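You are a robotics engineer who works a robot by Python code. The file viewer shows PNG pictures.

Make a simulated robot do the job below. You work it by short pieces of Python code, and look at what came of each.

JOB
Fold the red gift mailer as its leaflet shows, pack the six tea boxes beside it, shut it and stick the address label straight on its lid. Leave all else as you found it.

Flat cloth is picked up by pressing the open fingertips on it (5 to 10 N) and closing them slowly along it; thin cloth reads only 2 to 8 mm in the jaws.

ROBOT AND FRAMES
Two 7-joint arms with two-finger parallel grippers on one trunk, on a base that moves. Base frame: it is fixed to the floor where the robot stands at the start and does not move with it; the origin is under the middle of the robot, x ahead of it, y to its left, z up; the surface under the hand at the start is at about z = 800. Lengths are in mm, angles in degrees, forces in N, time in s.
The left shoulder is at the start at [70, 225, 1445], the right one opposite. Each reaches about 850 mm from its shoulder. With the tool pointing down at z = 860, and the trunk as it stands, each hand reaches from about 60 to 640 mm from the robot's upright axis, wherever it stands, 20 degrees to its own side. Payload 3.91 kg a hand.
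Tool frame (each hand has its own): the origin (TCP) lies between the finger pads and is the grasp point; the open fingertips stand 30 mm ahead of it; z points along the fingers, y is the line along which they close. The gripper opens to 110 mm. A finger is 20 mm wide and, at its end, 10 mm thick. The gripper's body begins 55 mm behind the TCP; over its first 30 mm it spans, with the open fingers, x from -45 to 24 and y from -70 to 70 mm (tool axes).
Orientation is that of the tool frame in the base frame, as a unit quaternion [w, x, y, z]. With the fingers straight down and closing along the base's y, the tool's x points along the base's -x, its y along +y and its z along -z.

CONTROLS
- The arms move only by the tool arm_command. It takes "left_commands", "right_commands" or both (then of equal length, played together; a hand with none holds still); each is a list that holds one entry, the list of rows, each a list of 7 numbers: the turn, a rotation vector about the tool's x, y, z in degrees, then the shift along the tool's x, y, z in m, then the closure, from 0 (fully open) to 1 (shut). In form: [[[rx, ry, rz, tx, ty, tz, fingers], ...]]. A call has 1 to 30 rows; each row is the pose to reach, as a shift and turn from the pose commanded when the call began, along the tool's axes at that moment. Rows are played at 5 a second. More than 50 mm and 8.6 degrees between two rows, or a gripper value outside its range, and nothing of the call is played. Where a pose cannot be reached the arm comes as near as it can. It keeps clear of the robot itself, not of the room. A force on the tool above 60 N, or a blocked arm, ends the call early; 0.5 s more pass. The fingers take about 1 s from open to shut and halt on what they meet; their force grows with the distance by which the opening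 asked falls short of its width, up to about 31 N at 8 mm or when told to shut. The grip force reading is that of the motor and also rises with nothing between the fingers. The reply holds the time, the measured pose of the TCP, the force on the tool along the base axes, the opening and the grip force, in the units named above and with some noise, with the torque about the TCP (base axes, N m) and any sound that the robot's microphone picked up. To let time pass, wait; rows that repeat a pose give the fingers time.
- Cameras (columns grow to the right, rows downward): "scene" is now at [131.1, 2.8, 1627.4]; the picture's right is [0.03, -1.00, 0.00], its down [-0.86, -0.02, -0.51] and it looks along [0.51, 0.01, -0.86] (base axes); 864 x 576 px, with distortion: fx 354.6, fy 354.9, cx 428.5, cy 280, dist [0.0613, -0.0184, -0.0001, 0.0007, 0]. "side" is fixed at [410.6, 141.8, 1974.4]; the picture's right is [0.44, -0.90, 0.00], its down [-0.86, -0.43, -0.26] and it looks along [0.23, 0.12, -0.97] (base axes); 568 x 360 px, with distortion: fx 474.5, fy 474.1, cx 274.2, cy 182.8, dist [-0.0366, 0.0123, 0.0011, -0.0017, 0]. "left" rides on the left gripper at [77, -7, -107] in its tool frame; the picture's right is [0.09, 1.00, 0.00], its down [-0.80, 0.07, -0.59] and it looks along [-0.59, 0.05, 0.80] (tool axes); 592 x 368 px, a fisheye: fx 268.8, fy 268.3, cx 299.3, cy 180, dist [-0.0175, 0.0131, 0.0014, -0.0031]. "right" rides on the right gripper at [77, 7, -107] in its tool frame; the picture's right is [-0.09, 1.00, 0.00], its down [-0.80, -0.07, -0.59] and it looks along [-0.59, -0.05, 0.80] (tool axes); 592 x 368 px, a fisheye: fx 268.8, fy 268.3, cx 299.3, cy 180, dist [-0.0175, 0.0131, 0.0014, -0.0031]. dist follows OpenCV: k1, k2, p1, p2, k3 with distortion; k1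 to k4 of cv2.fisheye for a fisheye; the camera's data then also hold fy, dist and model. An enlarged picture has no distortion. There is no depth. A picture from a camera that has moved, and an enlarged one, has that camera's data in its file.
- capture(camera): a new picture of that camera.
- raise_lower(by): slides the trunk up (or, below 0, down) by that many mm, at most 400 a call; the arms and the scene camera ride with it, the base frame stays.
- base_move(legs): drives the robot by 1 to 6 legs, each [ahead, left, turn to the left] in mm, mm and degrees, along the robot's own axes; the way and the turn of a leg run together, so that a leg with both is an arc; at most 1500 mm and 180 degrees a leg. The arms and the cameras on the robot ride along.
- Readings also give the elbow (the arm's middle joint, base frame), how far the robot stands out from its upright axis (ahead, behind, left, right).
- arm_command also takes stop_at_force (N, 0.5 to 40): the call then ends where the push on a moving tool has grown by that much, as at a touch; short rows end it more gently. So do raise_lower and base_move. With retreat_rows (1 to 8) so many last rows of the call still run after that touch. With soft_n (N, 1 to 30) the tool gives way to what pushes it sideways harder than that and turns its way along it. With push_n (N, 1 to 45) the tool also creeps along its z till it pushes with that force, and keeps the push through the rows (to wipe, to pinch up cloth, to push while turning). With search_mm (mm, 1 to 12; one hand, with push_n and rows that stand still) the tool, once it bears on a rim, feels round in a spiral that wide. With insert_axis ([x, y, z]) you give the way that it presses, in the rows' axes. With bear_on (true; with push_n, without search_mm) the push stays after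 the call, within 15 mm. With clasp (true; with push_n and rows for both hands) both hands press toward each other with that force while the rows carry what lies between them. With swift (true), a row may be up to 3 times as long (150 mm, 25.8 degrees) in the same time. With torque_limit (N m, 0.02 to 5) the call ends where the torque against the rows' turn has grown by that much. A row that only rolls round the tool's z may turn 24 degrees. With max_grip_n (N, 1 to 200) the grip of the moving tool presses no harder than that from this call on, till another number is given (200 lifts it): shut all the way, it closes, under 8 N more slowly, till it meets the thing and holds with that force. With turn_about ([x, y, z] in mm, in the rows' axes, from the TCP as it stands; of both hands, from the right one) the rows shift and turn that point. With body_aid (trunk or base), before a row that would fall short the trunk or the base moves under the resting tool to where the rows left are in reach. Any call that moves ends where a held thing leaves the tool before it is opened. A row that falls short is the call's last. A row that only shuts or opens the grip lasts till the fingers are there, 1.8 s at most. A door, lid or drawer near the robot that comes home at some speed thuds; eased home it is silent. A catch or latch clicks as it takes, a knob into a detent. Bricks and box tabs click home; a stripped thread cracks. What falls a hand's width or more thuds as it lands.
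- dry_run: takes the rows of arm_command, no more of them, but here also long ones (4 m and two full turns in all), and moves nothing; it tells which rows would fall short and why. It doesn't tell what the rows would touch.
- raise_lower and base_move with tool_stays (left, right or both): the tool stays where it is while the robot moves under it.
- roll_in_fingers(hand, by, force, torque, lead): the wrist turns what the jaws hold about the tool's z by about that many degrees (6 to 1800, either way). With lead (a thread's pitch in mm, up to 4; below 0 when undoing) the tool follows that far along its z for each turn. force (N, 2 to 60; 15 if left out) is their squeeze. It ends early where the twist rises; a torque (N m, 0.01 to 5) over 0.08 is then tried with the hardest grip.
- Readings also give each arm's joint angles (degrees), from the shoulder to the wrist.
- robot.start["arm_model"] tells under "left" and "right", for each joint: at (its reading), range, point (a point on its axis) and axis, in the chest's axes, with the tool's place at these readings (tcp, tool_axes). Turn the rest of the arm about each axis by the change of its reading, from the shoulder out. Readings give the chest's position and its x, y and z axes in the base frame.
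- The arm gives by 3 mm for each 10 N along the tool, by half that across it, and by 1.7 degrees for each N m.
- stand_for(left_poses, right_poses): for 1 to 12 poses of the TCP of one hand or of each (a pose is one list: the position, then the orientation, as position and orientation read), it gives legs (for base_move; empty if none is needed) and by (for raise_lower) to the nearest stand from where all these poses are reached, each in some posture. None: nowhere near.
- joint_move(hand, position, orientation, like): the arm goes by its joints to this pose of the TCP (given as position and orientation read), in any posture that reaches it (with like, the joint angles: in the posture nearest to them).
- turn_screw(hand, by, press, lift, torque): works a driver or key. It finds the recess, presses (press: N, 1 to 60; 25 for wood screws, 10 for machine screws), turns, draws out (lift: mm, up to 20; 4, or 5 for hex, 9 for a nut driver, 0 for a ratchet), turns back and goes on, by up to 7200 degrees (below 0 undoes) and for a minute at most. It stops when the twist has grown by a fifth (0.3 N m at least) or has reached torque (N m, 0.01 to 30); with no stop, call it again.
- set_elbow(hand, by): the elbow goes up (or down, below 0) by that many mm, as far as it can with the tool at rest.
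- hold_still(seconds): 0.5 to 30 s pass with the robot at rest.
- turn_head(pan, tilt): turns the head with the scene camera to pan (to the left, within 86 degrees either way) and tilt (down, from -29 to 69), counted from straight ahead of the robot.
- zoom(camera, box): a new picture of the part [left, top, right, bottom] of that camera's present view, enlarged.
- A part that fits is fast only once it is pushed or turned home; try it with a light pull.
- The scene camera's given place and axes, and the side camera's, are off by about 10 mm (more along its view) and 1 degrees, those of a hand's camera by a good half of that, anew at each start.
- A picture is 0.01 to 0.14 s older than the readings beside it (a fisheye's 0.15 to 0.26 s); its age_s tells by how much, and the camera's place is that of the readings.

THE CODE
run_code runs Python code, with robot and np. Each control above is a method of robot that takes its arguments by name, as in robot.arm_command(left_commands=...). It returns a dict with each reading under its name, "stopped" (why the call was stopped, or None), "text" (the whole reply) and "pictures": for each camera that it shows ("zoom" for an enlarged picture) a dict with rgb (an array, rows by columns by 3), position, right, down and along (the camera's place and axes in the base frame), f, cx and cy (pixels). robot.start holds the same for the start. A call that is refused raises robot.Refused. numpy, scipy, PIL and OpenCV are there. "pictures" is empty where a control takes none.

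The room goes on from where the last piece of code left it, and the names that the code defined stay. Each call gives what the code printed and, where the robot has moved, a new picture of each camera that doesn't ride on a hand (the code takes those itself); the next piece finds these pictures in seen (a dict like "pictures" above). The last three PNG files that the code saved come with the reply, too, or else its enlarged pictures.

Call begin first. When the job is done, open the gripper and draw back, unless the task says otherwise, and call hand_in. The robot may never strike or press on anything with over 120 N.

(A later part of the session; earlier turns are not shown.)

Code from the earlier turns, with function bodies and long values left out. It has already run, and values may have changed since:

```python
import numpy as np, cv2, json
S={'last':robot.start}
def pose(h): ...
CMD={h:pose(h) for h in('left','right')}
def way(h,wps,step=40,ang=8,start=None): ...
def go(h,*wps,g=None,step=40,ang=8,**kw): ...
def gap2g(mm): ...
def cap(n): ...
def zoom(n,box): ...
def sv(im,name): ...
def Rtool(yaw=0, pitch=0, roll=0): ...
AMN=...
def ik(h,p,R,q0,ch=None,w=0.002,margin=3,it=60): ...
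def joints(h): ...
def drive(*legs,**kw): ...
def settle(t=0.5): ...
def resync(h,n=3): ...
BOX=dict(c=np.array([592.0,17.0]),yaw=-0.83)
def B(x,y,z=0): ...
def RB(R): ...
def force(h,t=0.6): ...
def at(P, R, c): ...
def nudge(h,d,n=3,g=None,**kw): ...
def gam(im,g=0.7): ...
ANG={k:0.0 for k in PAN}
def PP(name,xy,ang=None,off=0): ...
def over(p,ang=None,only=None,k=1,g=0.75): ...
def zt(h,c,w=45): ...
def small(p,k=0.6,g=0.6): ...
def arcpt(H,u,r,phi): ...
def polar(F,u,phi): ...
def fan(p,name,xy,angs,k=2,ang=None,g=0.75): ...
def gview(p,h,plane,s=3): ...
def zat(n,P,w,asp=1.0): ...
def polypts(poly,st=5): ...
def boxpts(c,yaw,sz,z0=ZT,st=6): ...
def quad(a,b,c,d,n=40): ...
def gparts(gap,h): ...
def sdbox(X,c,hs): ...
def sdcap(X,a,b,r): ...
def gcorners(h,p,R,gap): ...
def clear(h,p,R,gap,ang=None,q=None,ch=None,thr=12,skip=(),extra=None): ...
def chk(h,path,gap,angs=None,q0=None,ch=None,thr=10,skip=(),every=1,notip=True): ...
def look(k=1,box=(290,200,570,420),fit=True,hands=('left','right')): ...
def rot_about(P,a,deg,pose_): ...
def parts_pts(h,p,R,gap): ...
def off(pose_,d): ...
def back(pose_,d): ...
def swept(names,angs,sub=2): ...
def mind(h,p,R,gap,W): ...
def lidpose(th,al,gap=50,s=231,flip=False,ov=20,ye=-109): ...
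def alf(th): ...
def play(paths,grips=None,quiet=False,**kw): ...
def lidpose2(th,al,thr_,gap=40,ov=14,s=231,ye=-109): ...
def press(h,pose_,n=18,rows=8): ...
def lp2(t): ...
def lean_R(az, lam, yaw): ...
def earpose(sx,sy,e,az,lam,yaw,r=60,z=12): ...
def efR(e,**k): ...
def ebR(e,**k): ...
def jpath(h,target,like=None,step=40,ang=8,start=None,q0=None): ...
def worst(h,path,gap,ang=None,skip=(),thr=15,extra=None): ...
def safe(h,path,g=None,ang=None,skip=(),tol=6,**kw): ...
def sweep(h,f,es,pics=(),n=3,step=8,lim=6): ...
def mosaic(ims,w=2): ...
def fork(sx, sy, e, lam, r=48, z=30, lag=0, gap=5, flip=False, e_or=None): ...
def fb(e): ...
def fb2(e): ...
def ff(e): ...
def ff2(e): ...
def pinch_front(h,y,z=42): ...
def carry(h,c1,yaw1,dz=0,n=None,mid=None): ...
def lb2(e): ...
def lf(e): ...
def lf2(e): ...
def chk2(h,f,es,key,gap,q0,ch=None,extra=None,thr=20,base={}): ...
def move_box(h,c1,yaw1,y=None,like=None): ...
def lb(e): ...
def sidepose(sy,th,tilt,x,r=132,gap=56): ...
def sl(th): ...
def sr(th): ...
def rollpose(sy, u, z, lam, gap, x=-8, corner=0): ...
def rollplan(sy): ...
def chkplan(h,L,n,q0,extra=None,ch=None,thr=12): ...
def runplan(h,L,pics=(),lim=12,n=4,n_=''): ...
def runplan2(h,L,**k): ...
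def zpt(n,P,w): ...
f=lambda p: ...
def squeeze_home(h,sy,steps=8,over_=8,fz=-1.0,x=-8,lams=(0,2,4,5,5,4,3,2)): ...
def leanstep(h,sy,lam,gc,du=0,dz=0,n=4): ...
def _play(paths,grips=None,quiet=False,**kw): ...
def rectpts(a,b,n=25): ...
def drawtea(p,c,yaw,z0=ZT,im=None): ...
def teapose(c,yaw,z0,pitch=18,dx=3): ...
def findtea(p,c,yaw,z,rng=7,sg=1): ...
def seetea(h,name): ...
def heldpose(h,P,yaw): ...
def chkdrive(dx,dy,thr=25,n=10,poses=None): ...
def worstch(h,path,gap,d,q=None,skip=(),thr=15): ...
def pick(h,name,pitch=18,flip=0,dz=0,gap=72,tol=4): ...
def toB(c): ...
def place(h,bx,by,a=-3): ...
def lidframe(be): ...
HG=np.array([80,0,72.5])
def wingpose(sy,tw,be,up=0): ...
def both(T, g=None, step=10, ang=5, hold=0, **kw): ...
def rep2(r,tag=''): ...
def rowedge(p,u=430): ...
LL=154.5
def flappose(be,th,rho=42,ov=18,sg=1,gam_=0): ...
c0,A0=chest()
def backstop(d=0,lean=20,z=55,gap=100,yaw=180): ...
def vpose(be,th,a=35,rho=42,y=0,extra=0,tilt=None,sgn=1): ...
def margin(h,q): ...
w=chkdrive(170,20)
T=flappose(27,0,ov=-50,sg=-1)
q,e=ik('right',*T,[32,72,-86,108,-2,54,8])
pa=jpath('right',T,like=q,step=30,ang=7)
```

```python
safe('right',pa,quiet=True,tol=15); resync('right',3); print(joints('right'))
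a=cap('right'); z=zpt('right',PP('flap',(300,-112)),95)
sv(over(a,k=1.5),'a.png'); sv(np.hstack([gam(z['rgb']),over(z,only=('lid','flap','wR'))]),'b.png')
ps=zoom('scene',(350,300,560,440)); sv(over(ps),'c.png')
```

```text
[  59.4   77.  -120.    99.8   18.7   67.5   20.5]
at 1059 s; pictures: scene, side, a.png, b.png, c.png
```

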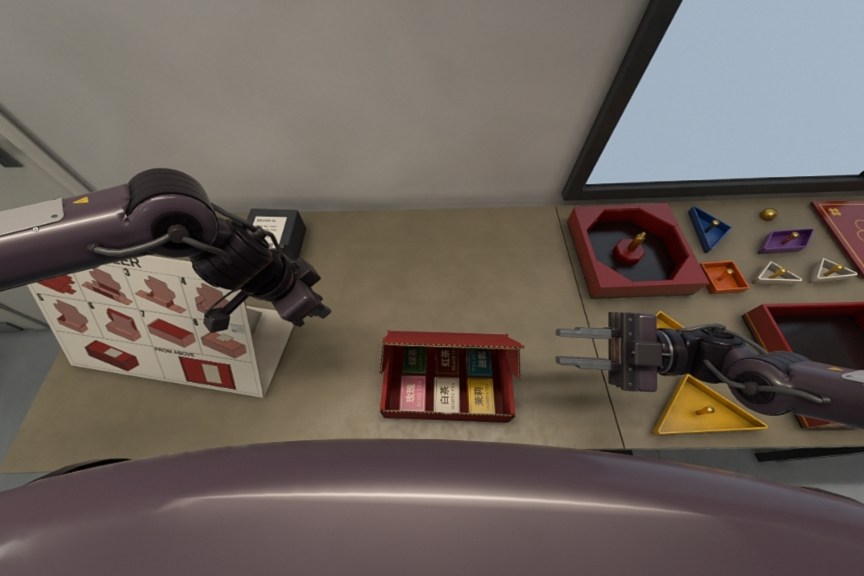

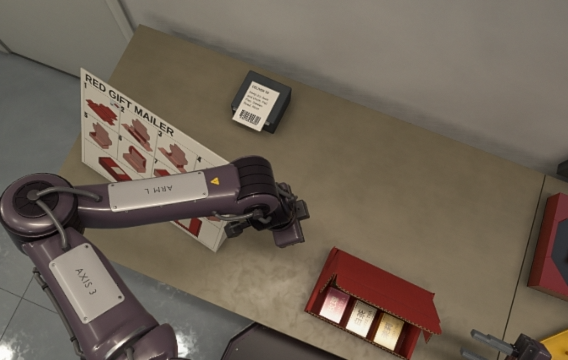

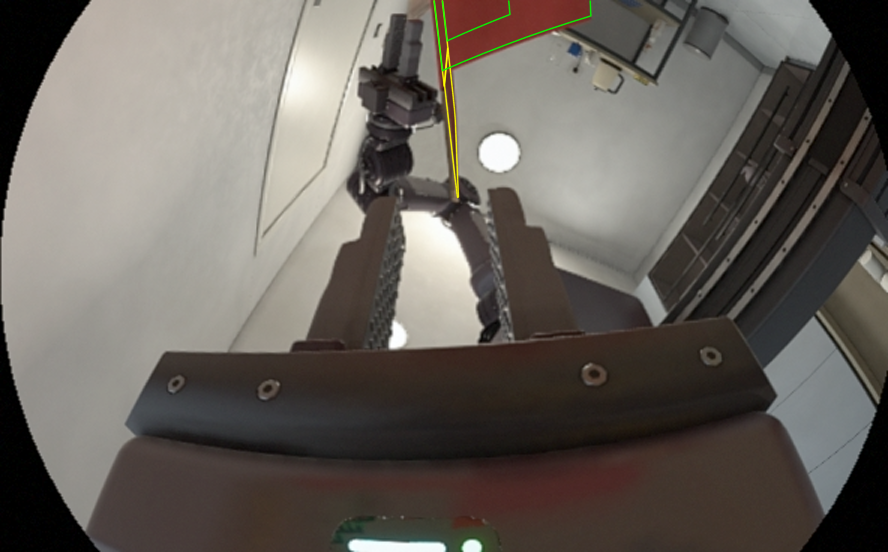

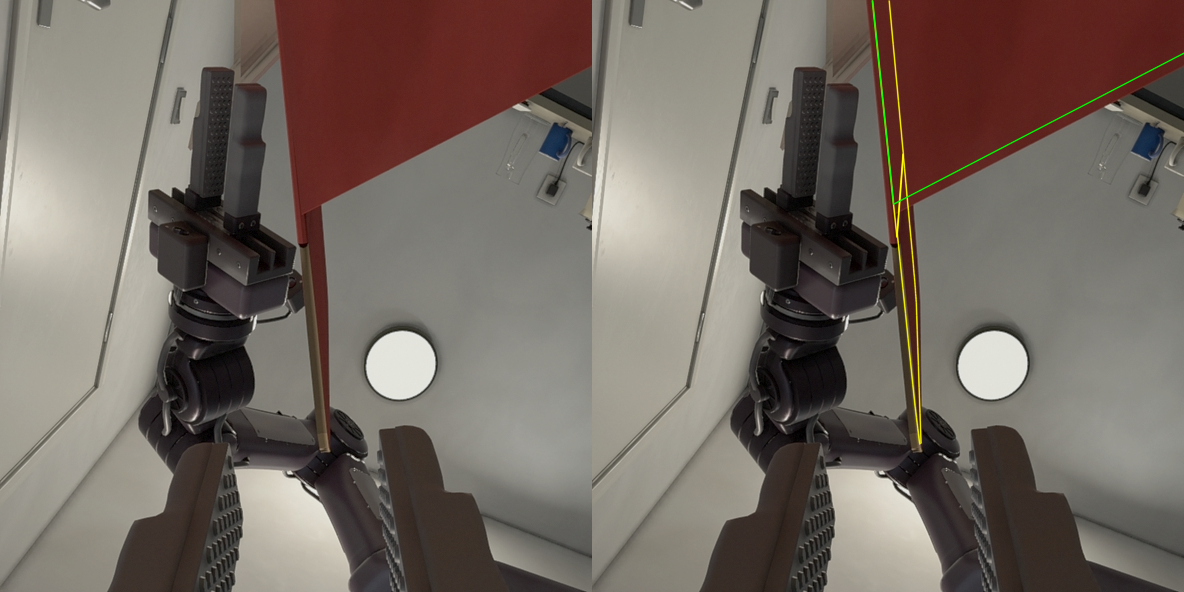

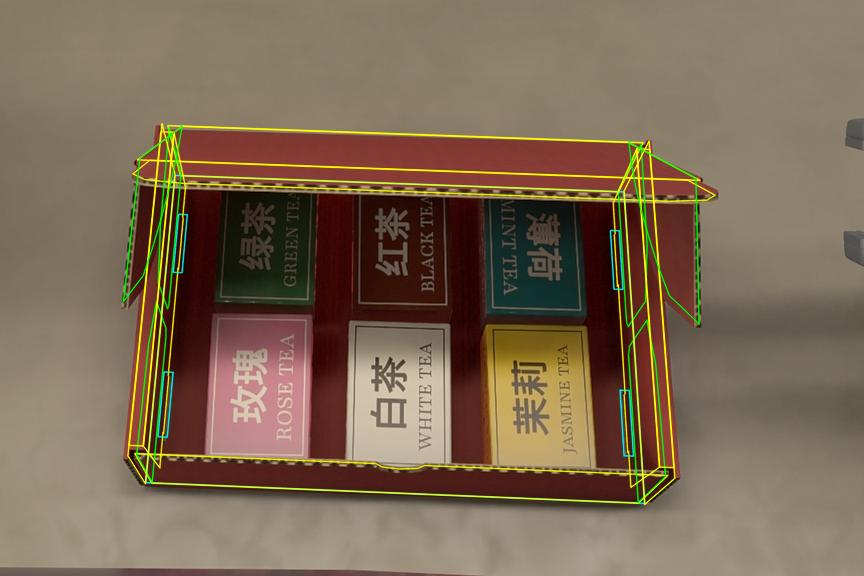

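```python
LL=156.0
def rep1(r,h,tag=''):
    print(tag,'F%s M%s gap %.1f err%s'%(np.round(r.get(h+'_mean force',r[h+'_ft_force']),1),r[h+'_wrist_torque'],r[h+'_finger_gap'],np.round(pose(h)[0]-CMD[h][0],1)),r['stopped'] or '')
def stp(h,T,g=None,hold=3,step=10,ang=6,tag='',**kw):
    pa=way(h,[T],step=step,ang=ang); r=play({h:pa+[pa[-1]]*hold},None if g is None else {h:g},quiet=True,**kw); rep1(r,h,tag); return r
h='right'
stp(h,flappose(27,0,ov=-15,sg=-1),g=gap2g(20))
r=stp(h,flappose(27,0,sg=-1),stop_at_force=4,tag='in'); assert not r['stopped']
r=stp(h,flappose(27,0,sg=-1),g=1.0,hold=7,tag='pinch')
for be,th in((33,0),(39,3),(45,10),(45,25),(45,40)):
    r=stp(h,flappose(be,th,sg=-1),tag=(be,th),step=8)
    if r['stopped'] or np.linalg.norm(r[h+'_mean force'])>8: break
ANG.update(lid=be,flap=th,wL=87,wR=87)
z=zpt('right',PP('flap',(300,-112)),95)
sv(np.hstack([gam(z['rgb']),over(z,only=('lid','flap','wR'))]),'b.png')
ps=zoom('scene',(350,300,560,440)); sv(over(ps),'c.png')
```

```text
F[0.1 0.2 0.1] M[-0.03, 0.0, 0.0] gap 20.6 err[-1.1  1.7 -0.2] 
in F[-0.1  0.1 -0.1] M[-0.01, 0.04, 0.0] gap 20.6 err[0.  0.  0.6] 
pinch F[-0.1 -0.1 -0.1] M[-0.03, 0.05, 0.01] gap 1.9 err[ 0.5 -0.2  0.9] 
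(33, 0) F[-0.5  0.3  2.3] M[-0.05, -0.06, 0.04] gap 1.9 err[-3.2 -0.7  0.6] 
(39, 3) F[-1.5 -1.9  3.4] M[0.13, 0.0, 0.15] gap 1.9 err[-2.4  0.6 -0.3] 
(45, 10) F[0.  1.  0.5] M[-0.01, 0.11, 0.0] gap 1.9 err[-2.3  1.  -0.5] 
(45, 25) F[-0.8  0.4  0.4] M[0.01, 0.32, 0.03] gap 1.9 err[-1.1  0.1  0.5] 
(45, 40) F[-0.4 -1.   0.4] M[0.01, 0.2, 0.04] gap 1.9 err[-1.1  0.3 -0.2]
at 1073 s; pictures: scene, side, b.png, c.png
```

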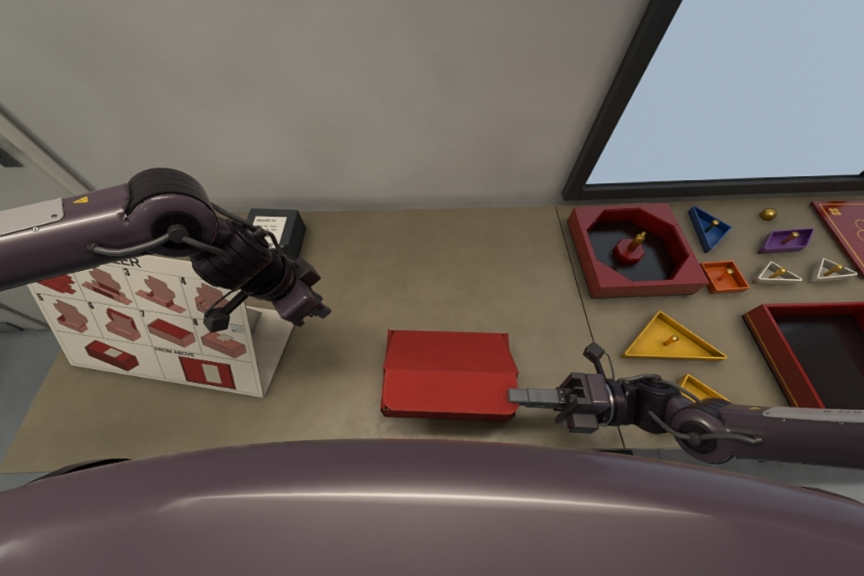

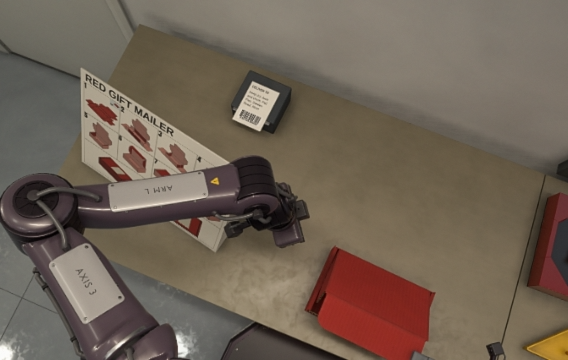

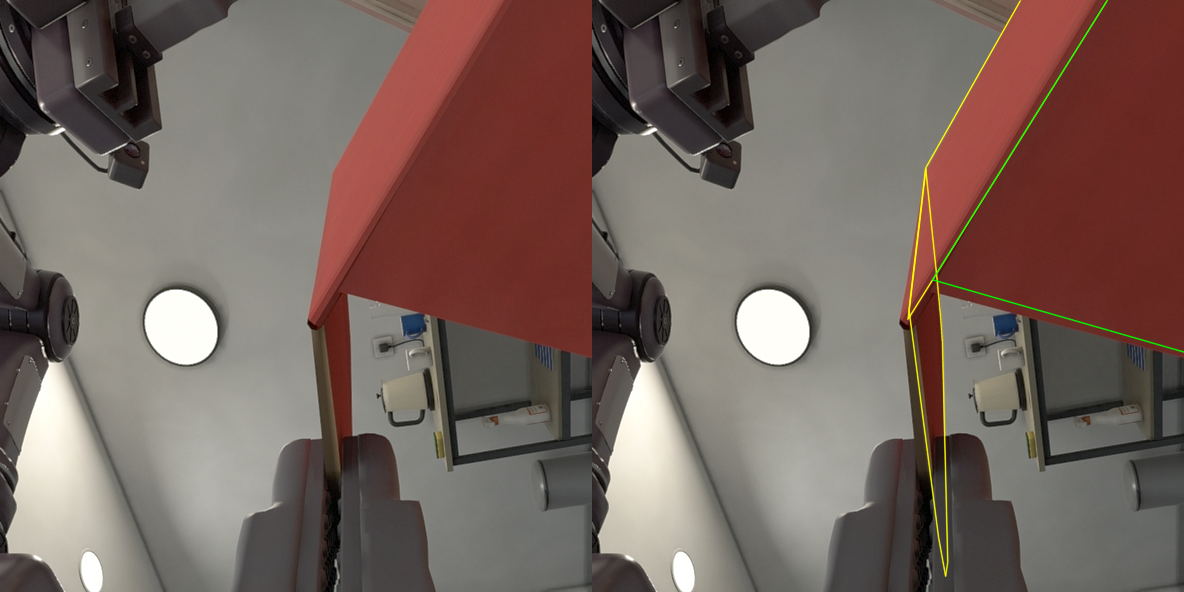

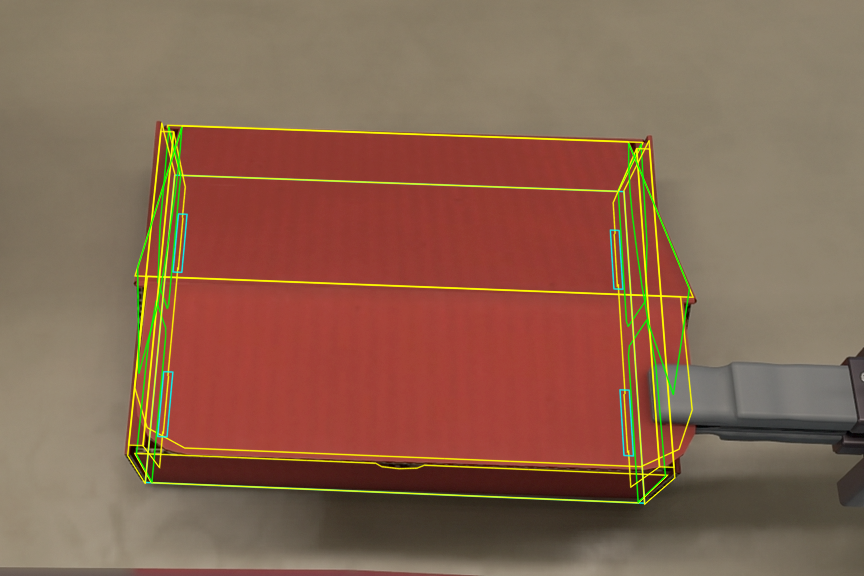

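```python
for be,th in((45,55),(45,70),(45,82),(45,90)):
    r=stp(h,flappose(be,th,sg=-1),tag=(be,th),step=8)
    if r['stopped'] or np.linalg.norm(r[h+'_mean force'])>8: break
ANG.update(lid=be,flap=th)
z=zpt('right',PP('flap',(320,-112)),70); a=cap('right')
sv(np.hstack([gam(z['rgb']),over(z,only=('lid','flap','wR'))]),'b.png')
ps=zoom('scene',(350,300,560,440)); sv(over(ps),'c.png')
```

```text
(45, 55) F[-0.1 -0.2 -0.1] M[0.09, 0.3, 0.03] gap 1.9 err[-1.6  0.9  0.3] 
(45, 70) F[ 0.1  0.4 -0.1] M[0.05, 0.22, -0.02] gap 1.9 err[-2.5  0.3 -0.4] 
(45, 82) F[0.  0.  0.5] M[0.04, 0.15, 0.07] gap 1.9 err[ 0.1 -0.3 -1.2] 
(45, 90) F[ 0.3 -0.2 -0.1] M[0.2, 0.21, -0.04] gap 1.9 err[-0.2  1.8  0.6]
at 1078 s; pictures: scene, side, b.png, c.png
```

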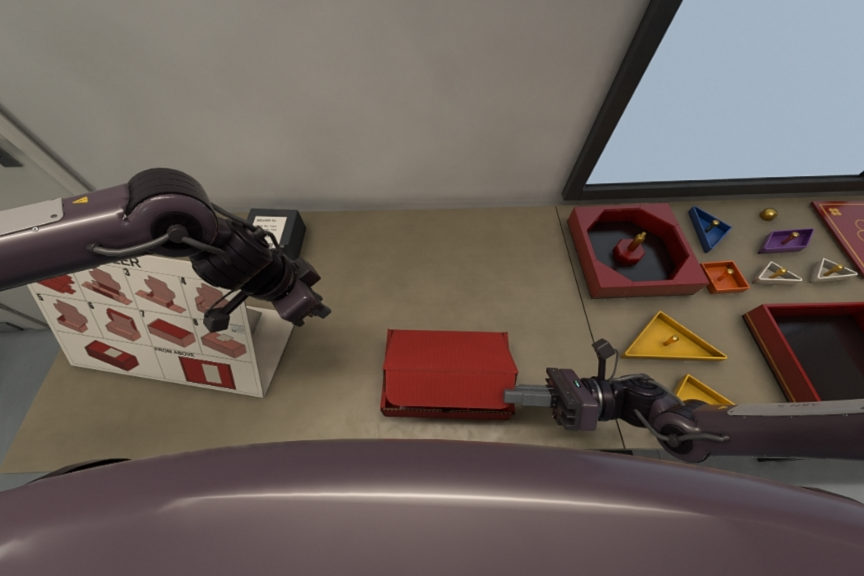

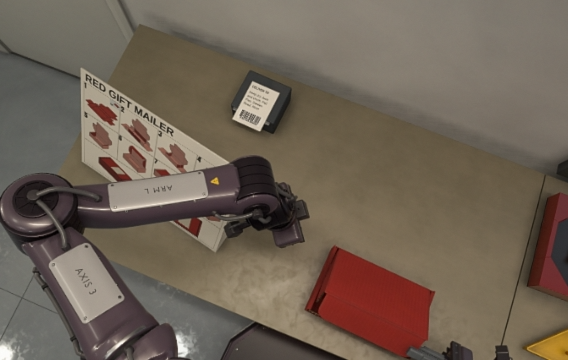

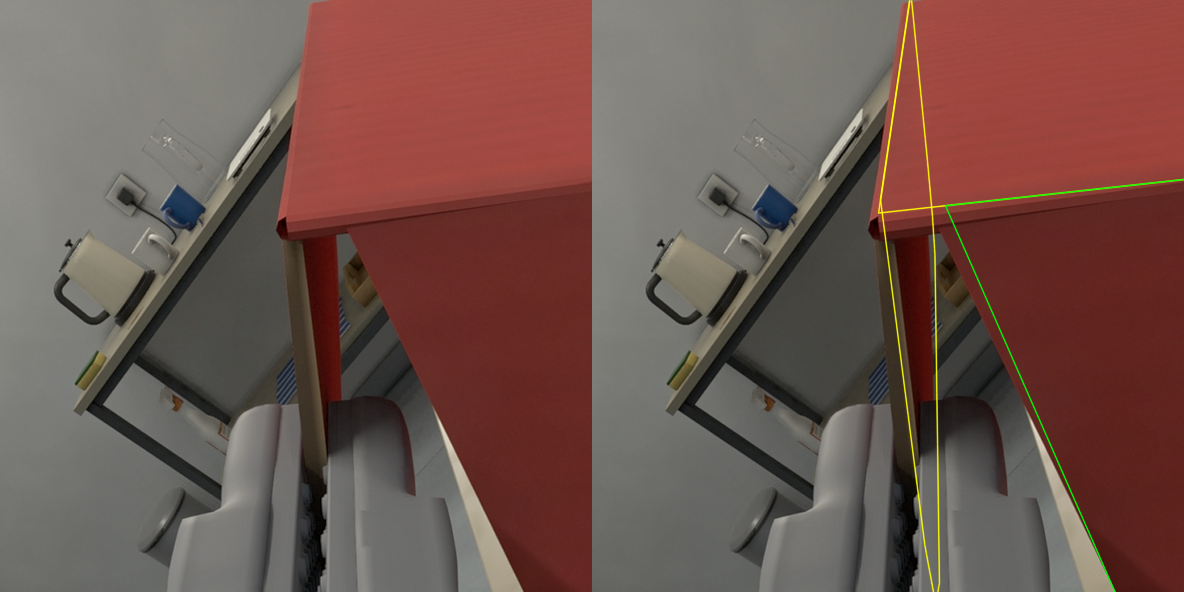

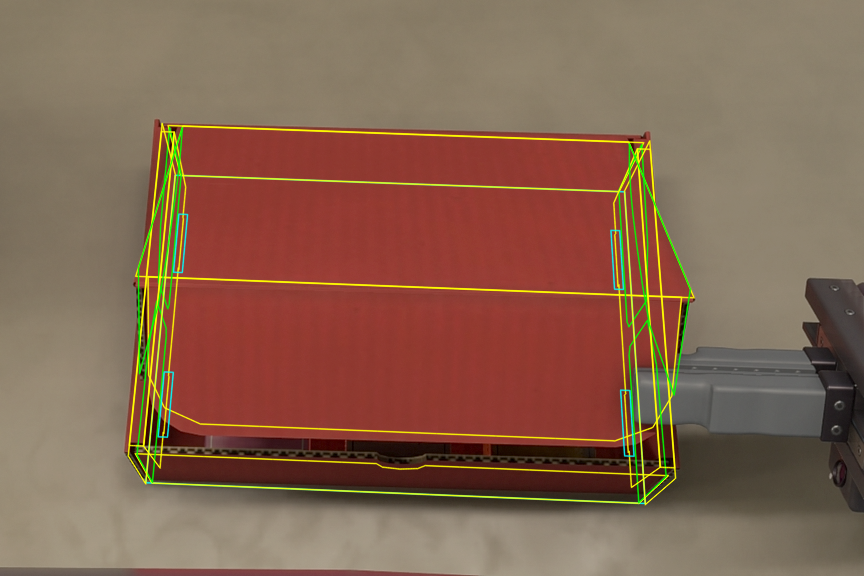

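```python
r=stp(h,flappose(45,96,sg=-1),tag=96,step=8,hold=6)
for be,th in((45,80),(45,66),(38,62),(33,60)):
    r=stp(h,flappose(be,th,sg=-1),tag=(be,th),step=8)
r=stp(h,flappose(33,60,sg=-1),g=gap2g(22),hold=6,tag='open')
r=stp(h,flappose(33,60,ov=-45,sg=-1),tag='out',step=12); resync(h,2)
ANG.update(lid=31,flap=60,wL=84,wR=84)
z=zpt('right',PP('flap',(310,-112)),120); ZF=z
sv(np.hstack([gam(z['rgb']),over(z,only=('lid','flap','wR'))]),'b.png')
ps=zoom('scene',(350,300,560,440)); sv(over(ps),'c.png')
```

```text
96 F[0.1 0.1 0.2] M[0.19, 0.18, 0.06] gap 1.9 err[ 0.6  1.2 -0.3] 
(45, 80) F[-0.1 -0.4  1. ] M[0.05, 0.05, 0.0] gap 1.9 err[-0.6  0.6 -0.2] 
(45, 66) F[0.8 0.5 0.1] M[0.04, 0.02, -0.07] gap 1.9 err[-1.4 -0.1  0.3] 
(38, 62) F[ 0.4 -0.2  0.1] M[0.06, 0.02, -0.12] gap 1.9 err[ 0.5  0.7 -0. ] 
(33, 60) F[ 0.4  0.2 -0.1] M[0.04, 0.02, 0.01] gap 1.9 err[-0.6 -0.1 -0.6] 
open F[0.1 0.3 0. ] M[0.03, 0.02, 0.01] gap 22.0 err[-0.5 -0.3 -0.2] 
out F[ 0.1  0.1 -0.3] M[0.02, -0.01, 0.02] gap 22.0 err[-0.4  0.6 -0.5]
at 1090 s; pictures: scene, side, b.png, c.png
```

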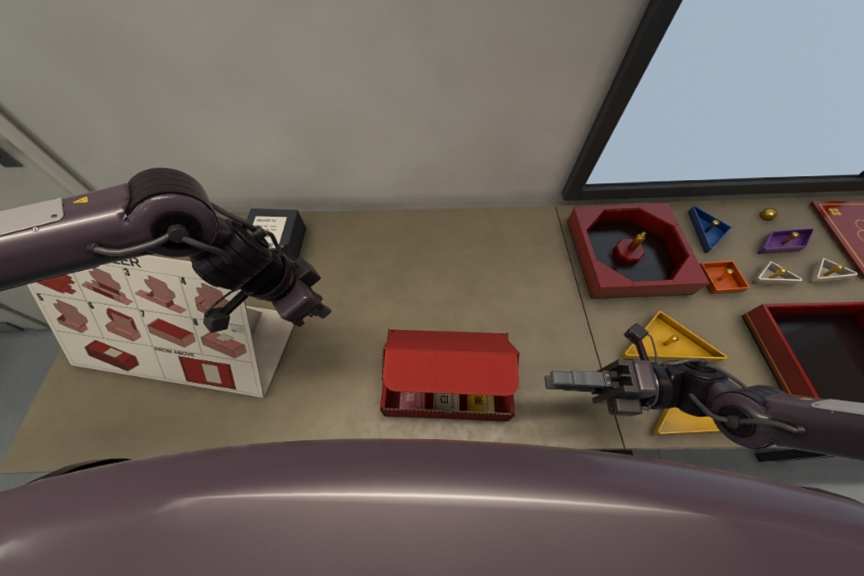

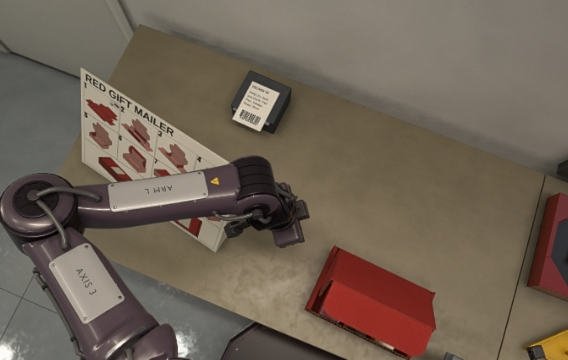

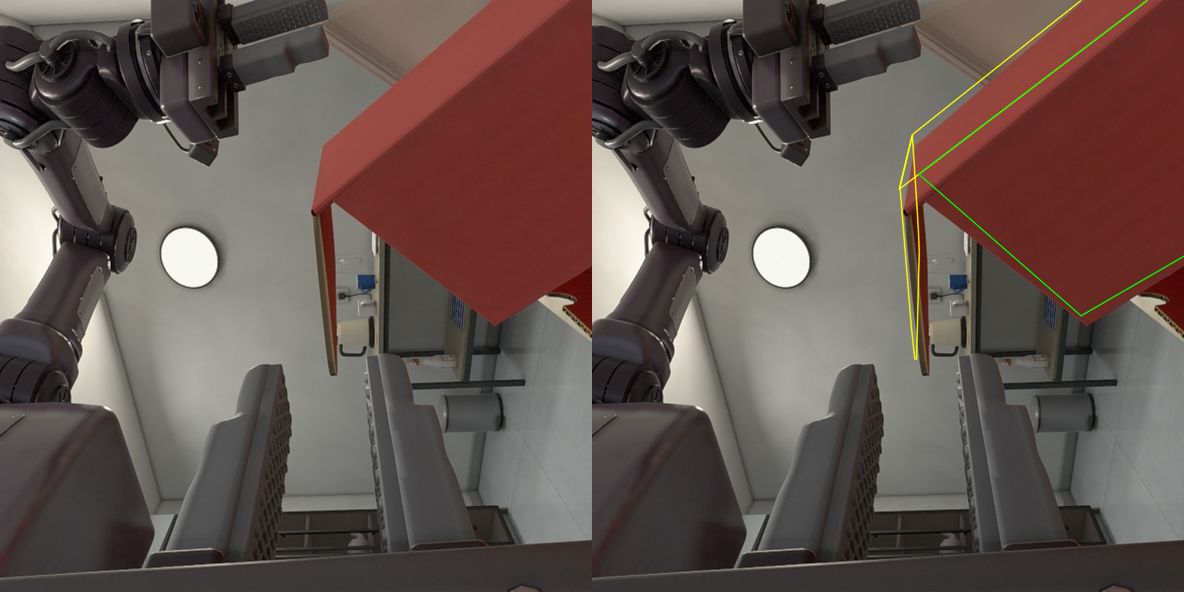

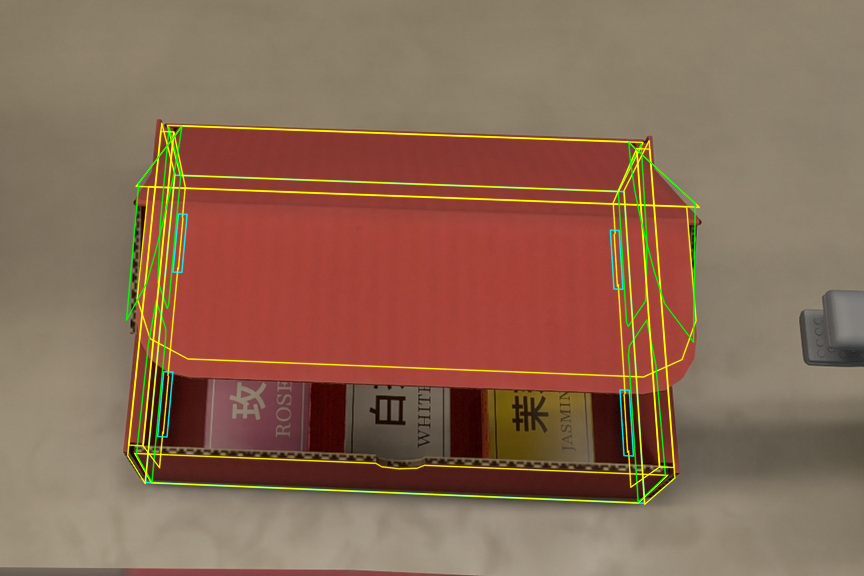

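```python
BOX['c']=np.array(BOX['c'],float)+[1.5,0]; ANG.update(lid=33.5,flap=58)
T=off(backstop(d=12,lean=16),[0,-5,0])
W=[(B(130,190,240),Rtool(-100,10)),(B(150,60,200),Rtool(-150,10)),off(T,[15,0,50]),T]
pa=way('left',W,step=30,ang=7); print(worst('left',pa,100,thr=20))
q=joints('left')
for P in pa[::4]+pa[-1:]: q,e=ik('left',*P,q); print(q.round(),round(e,1))
```

```text
([(14.0, 'tip+', 'back'), (14.0, 'tip-', 'back'), (18.5, 'tip+', 'lid'), (18.5, 'tip-', 'lid')], np.float64(0.0591308111919975))
[ 75.  66. -94. 120. -63. -13.  83.] 0.0
[ 79.  55. -94. 108. -69.  -5.  60.] 0.1
[ 82.  42. -97.  96. -73.   1.  37.] 0.1
[  83.   27. -101.   85.  -73.    5.   16.] 0.1
[  82.   10. -107.   69.  -72.   10.   -6.] 0.0
[  77.   -9. -117.   47.  -71.   21.  -32.] 0.1
[  71.  -12. -121.   41.  -67.   20.  -33.] 0.2
at 1090 s; pictures: none, as the robot has not moved
```

```python
safe('left',pa,g=gap2g(100),quiet=True); resync('left',3); print(joints('left'),pose('left')[0],CMD['left'][0])
a=cap('left'); sv(over(a,k=1.5),'a.png')
# right hand: up and to vertical straddle orientation
V0,g=vpose(33.5,58,a=50,y=-35,tilt=0,extra=0)
print(V0,g)
def lidfinger(be,a,tilt,gap,y=-35,lift_=0):
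    s,n=lidframe(be); P1=HG+s*(LL-a)+[0,y,0]-n*(1.4+lift_)
    u=np.array([-np.cos(np.radians(tilt)),0,-np.sin(np.radians(tilt))]); zt=np.array([-u[2],0,u[0]]); R=np.array([np.cross(u,zt),u,zt]).T
    return (B(*(P1+u*gap/2-zt*30)),RB(R))
H1=off(lidfinger(33.5,50,0,110),[0,0,70])
W=[(B(-50,-230,290),Rtool(90,45)),H1]
pr=way('right',W,step=30,ang=7); print(worst('right',pr,110,thr=20))
q=joints('right')
for P in pr[::4]+pr[-1:]: q,e=ik('right',*P,q); print(q.round(),round(e,1))
```

```text
[  73.1  -10.9 -123.8   44.8  -64.2   22.4  -29.1] [640.7 -64.9 882.4] [640.7 -64.9 882.4]
(array([509.5, -93.4, 991.2]), array([[-0., -1.,  0.],
       [-1.,  0.,  0.],
       [ 0.,  0., -1.]])) 81.91435048777204
([], np.float64(0.16467914254487678))
[  52.   75. -120.   99.   19.   63.  -47.] 0.0
[  60.   89. -120.  113.    1.   50.  -32.] 0.0
[  67.  100. -114.  123.  -19.   37.  -12.] 0.0
[  72.  104. -104.  129.  -39.   29.   14.] 0.0
[ 76.  90. -97. 138. -53.   8.  44.] 0.0
[ 81.  39. -95. 131. -80. -13.  92.] 0.3
[  88.   25. -102.  125.  -81.   -9.  100.] 0.0
at 1097 s; pictures: scene, side, a.png
```

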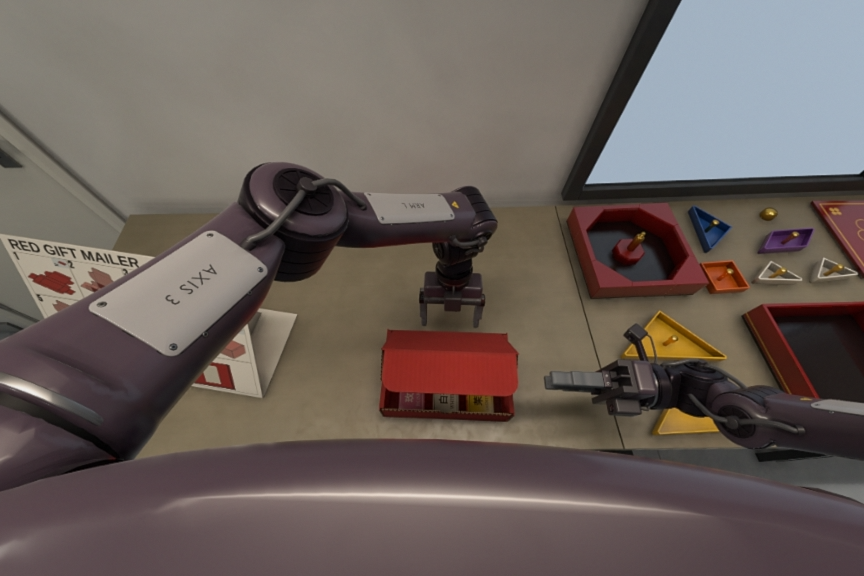

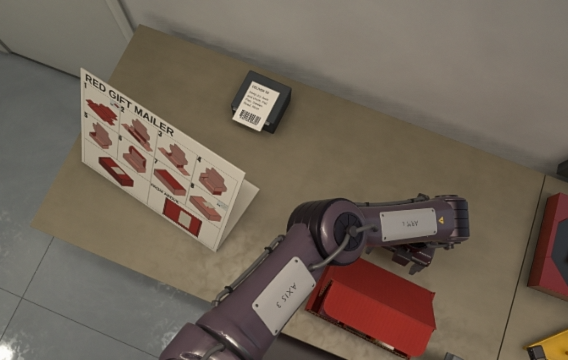

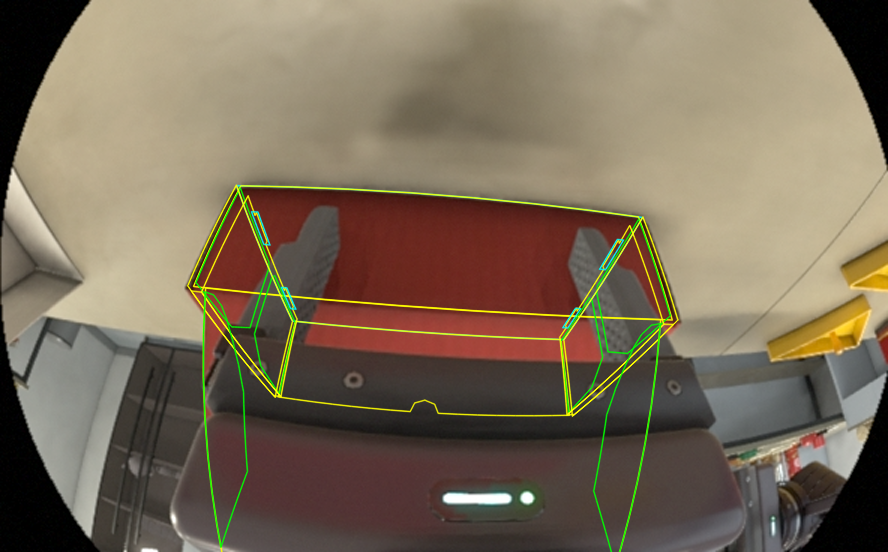

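```python
go('left',off(CMD['left'],[-8,0,0]),step=4,quiet=True); F0=force('left')
for i in range(8):
    F=nudge('left',[-1,0,0],n=2)-F0; print(i,F,pose('left')[0])
    if F[0]>0.7: break
pr=way('right',W,step=30,ang=7)
safe('right',pr,g=gap2g(110),quiet=True); resync('right',3); print(joints('right'),pose('right')[0],CMD['right'][0],S['last']['left_elbow'])
a=cap('right'); sv(over(a,k=1.5),'a.png')
```

```text
0 [-1.2 -1.4 -2. ] [631.1 -63.8 882.2]
1 [-1.   0.  -1.1] [631.1 -62.4 882.6]
2 [-1.1 -1.  -0.8] [629.1 -63.7 882. ]
3 [ 0.1 -1.3 -0.8] [628.7 -64.  882.1]
4 [-0.9 -0.1 -0.7] [627.1 -62.3 883. ]
5 [-1.  -1.2  0.2] [626.1 -63.4 881.6]
6 [-0.5 -1.2 -0.3] [625.8 -63.8 880.8]
7 [-1.   0.5 -0.2] [625.  -63.8 882. ]
[ 85.9  25.2 -99.5 126.7 -83.3 -10.1 101.6] [ 495.5  -93.1 1061.1] [ 495.6  -93.  1061.1] [542.3, 132.6, 1290.1]
at 1109 s; pictures: scene, side, a.png
```

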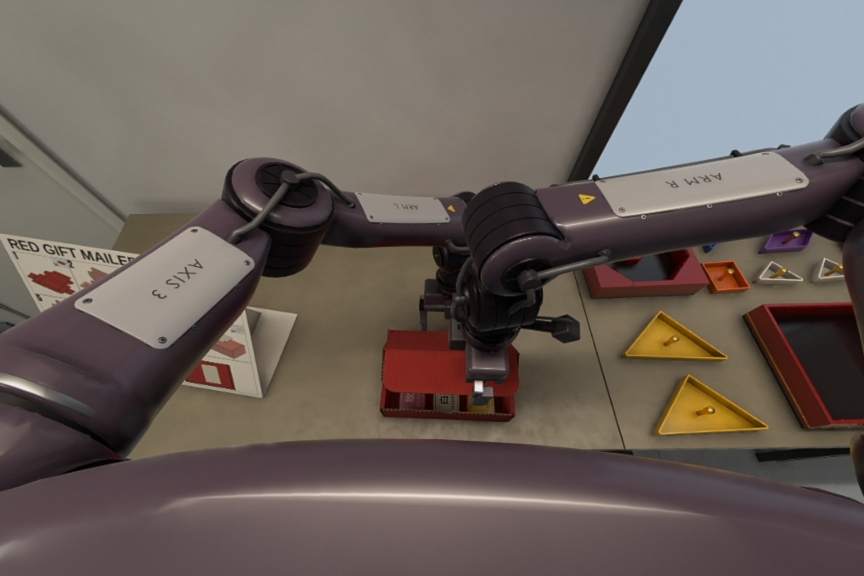

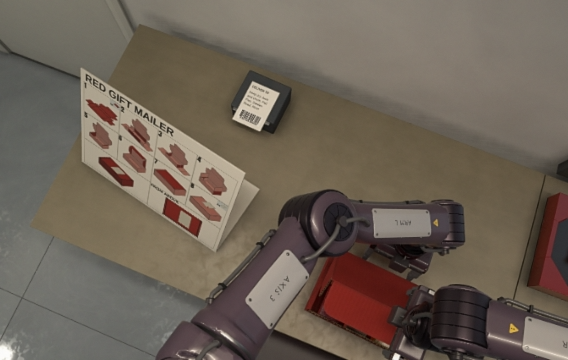

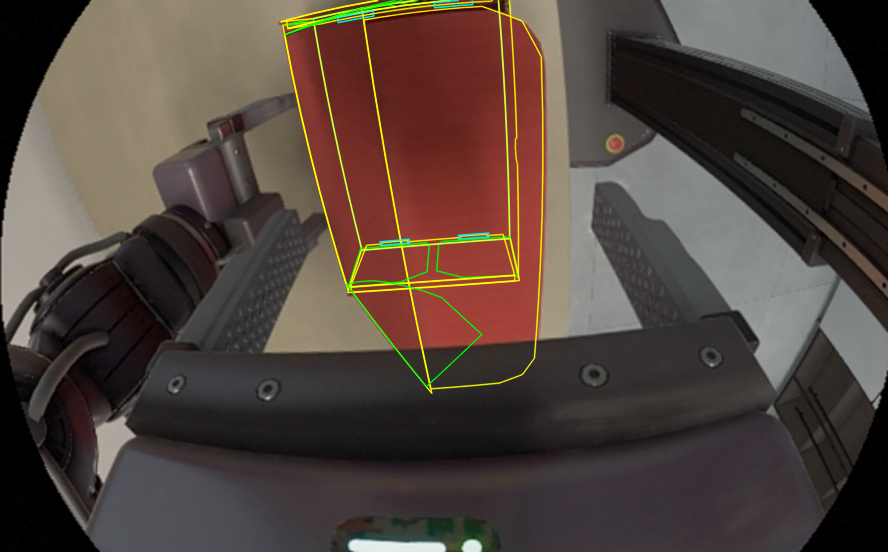

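```python
BOX['c']=np.array(BOX['c'],float)+[-2.5,0]
h='right'
r=stp(h,off(lidfinger(33.5,50,0,110),[0,0,12]),step=15,tag='near')
for be,tl in((35,0),(41,-2),(47,-4),(52,-6),(56,-7)):
    r=stp(h,lidfinger(be,50,tl,110),step=6,tag=be); print('    left',r['left_mean force'])
    if r['stopped'] or np.linalg.norm(r[h+'_mean force'])>12: break
ANG.update(lid=be,wL=89,wR=89)
a=cap('right'); z=zpt('right',B(-60,-100,120),130); sv(over(a,k=1.5),'a.png'); sv(np.hstack([gam(z['rgb']),over(z,only=('lid','flap','wR','front'))]),'b.png')
```

```text
near F[ 0.2 -0.1 -0.2] M[0.03, 0.02, 0.02] gap 109.7 err[-0.5  0.   0.6] 
35 F[0.4 0.2 0.3] M[-0.04, 0.02, -0.01] gap 109.7 err[-0.7 -0.8  0.2] 
    left [0.39, 0.33, 0.01]
41 F[1.3 0.1 0.7] M[0.04, -0.06, 0.03] gap 109.7 err[-0.7  0.2  0.3] 
    left [-0.11, -0.23, 0.06]
47 F[1.7 0.2 1.3] M[-0.04, -0.11, 0.04] gap 109.8 err[-0.3  0.1  0.4] 
    left [-0.05, -0.03, 0.18]
52 F[ 1.2 -0.2  0.9] M[0.03, -0.03, -0.04] gap 109.7 err[-0.8  0.2  0.9] 
    left [0.05, -0.05, -0.04]
56 F[ 0.9 -0.7  2. ] M[-0.06, -0.14, -0.02] gap 110.0 err[0.2 0.  2. ] 
    left [-0.27, 0.14, 0.04]
at 1117 s; pictures: scene, side, a.png, b.png
```

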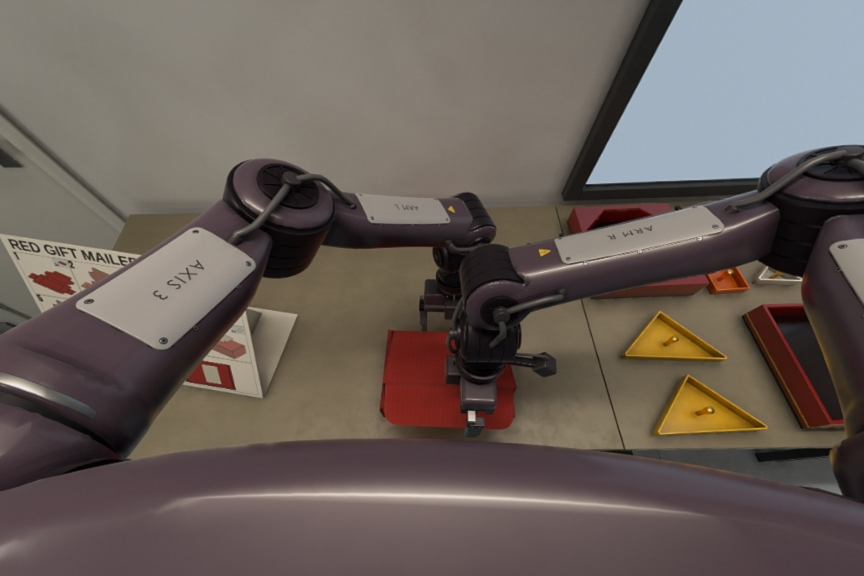

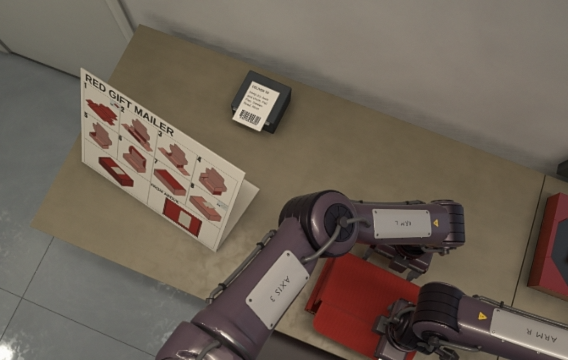

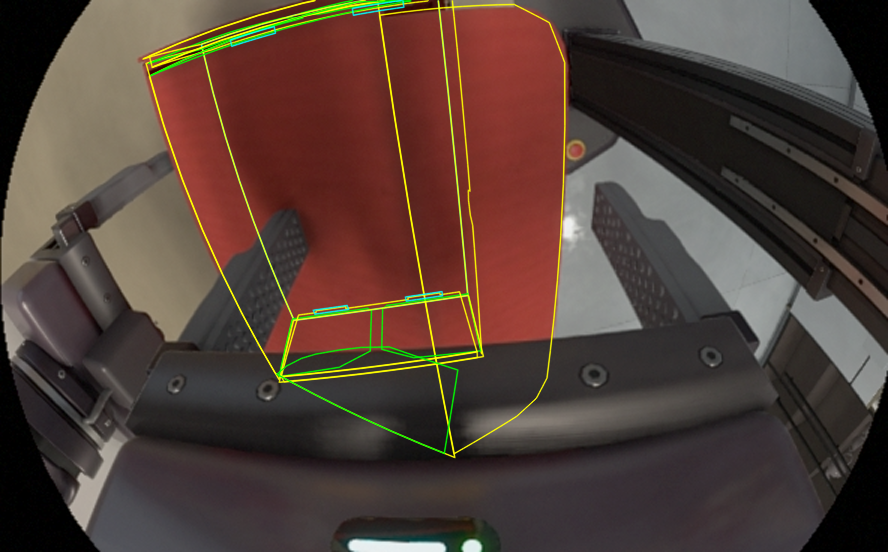

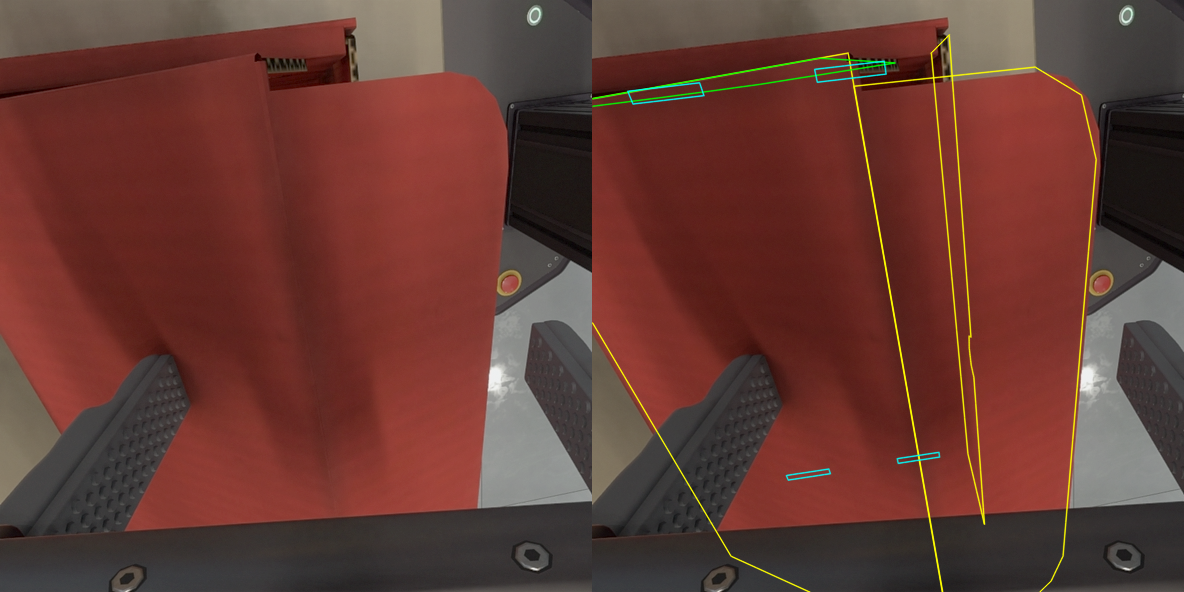

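```python
T,g=vpose(56,58,a=50,y=-35,extra=10); r=stp(h,T,g=gap2g(g),step=5,hold=5,tag=('pre',round(g,1)))
for th in(66,78,89,99,108):
    T,g=vpose(56,th,a=50,y=-35); r=stp(h,T,g=gap2g(g),step=5,ang=3,hold=5,tag=(th,round(g,1))); print('    left',r['left_mean force'],'gf',r['right_grip_force'])
    if r['stopped'] or np.linalg.norm(r[h+'_mean force'])>14: break
ANG.update(flap=th); print(joints('right'))
a=cap('right'); z=zpt('right',B(-65,-80,105),110); sv(over(a,k=1.5),'a.png'); sv(np.hstack([gam(z['rgb']),over(z,only=('lid','flap','wR','front'))]),'b.png')
ps=zoom('scene',(350,310,560,450)); sv(over(ps,only=('lid','flap','front')),'c.png')
```

```text
('pre', np.float64(91.9)) F[ 0.5 -0.   0.7] M[-0.04, -0.04, -0.05] gap 91.6 err[-0.4  1.   2.4] 
(66, np.float64(78.8)) F[-1.5  0.6  1. ] M[-0.02, 0.08, -0.07] gap 79.0 err[-1.2  0.4  1.7] 
    left [-0.15, -0.12, 0.04] gf 0.8
(78, np.float64(73.4)) F[-1.6 -0.6  2. ] M[-0.04, 0.13, 0.01] gap 73.3 err[-1.8  0.5  1.1] 
    left [-0.22, 0.23, 0.15] gf 0.8
(89, np.float64(67.8)) F[-1.8  0.1  1.8] M[-0.02, 0.11, 0.01] gap 67.7 err[-1.1 -0.3  0.3] 
    left [2.32, -0.08, 0.18] gf 1.6
(99, np.float64(62.2)) F[-3.8 -0.4  2.6] M[-0.01, 0.17, 0.01] gap 62.3 err[-2.7  0.   1.2] 
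    left [2.99, 0.08, 0.1] gf 2.0
(108, np.float64(56.7)) F[-4.4  0.2  2.1] M[0.0, 0.22, 0.03] gap 58.2 err[-1.6  0.8  0.8] 
    left [3.36, 0.33, 0.18] gf 1.8
[  78.2   18.1 -118.4  121.5  -70.4  -38.6  103.1]
at 1126 s; pictures: scene, side, a.png, b.png, c.png
```

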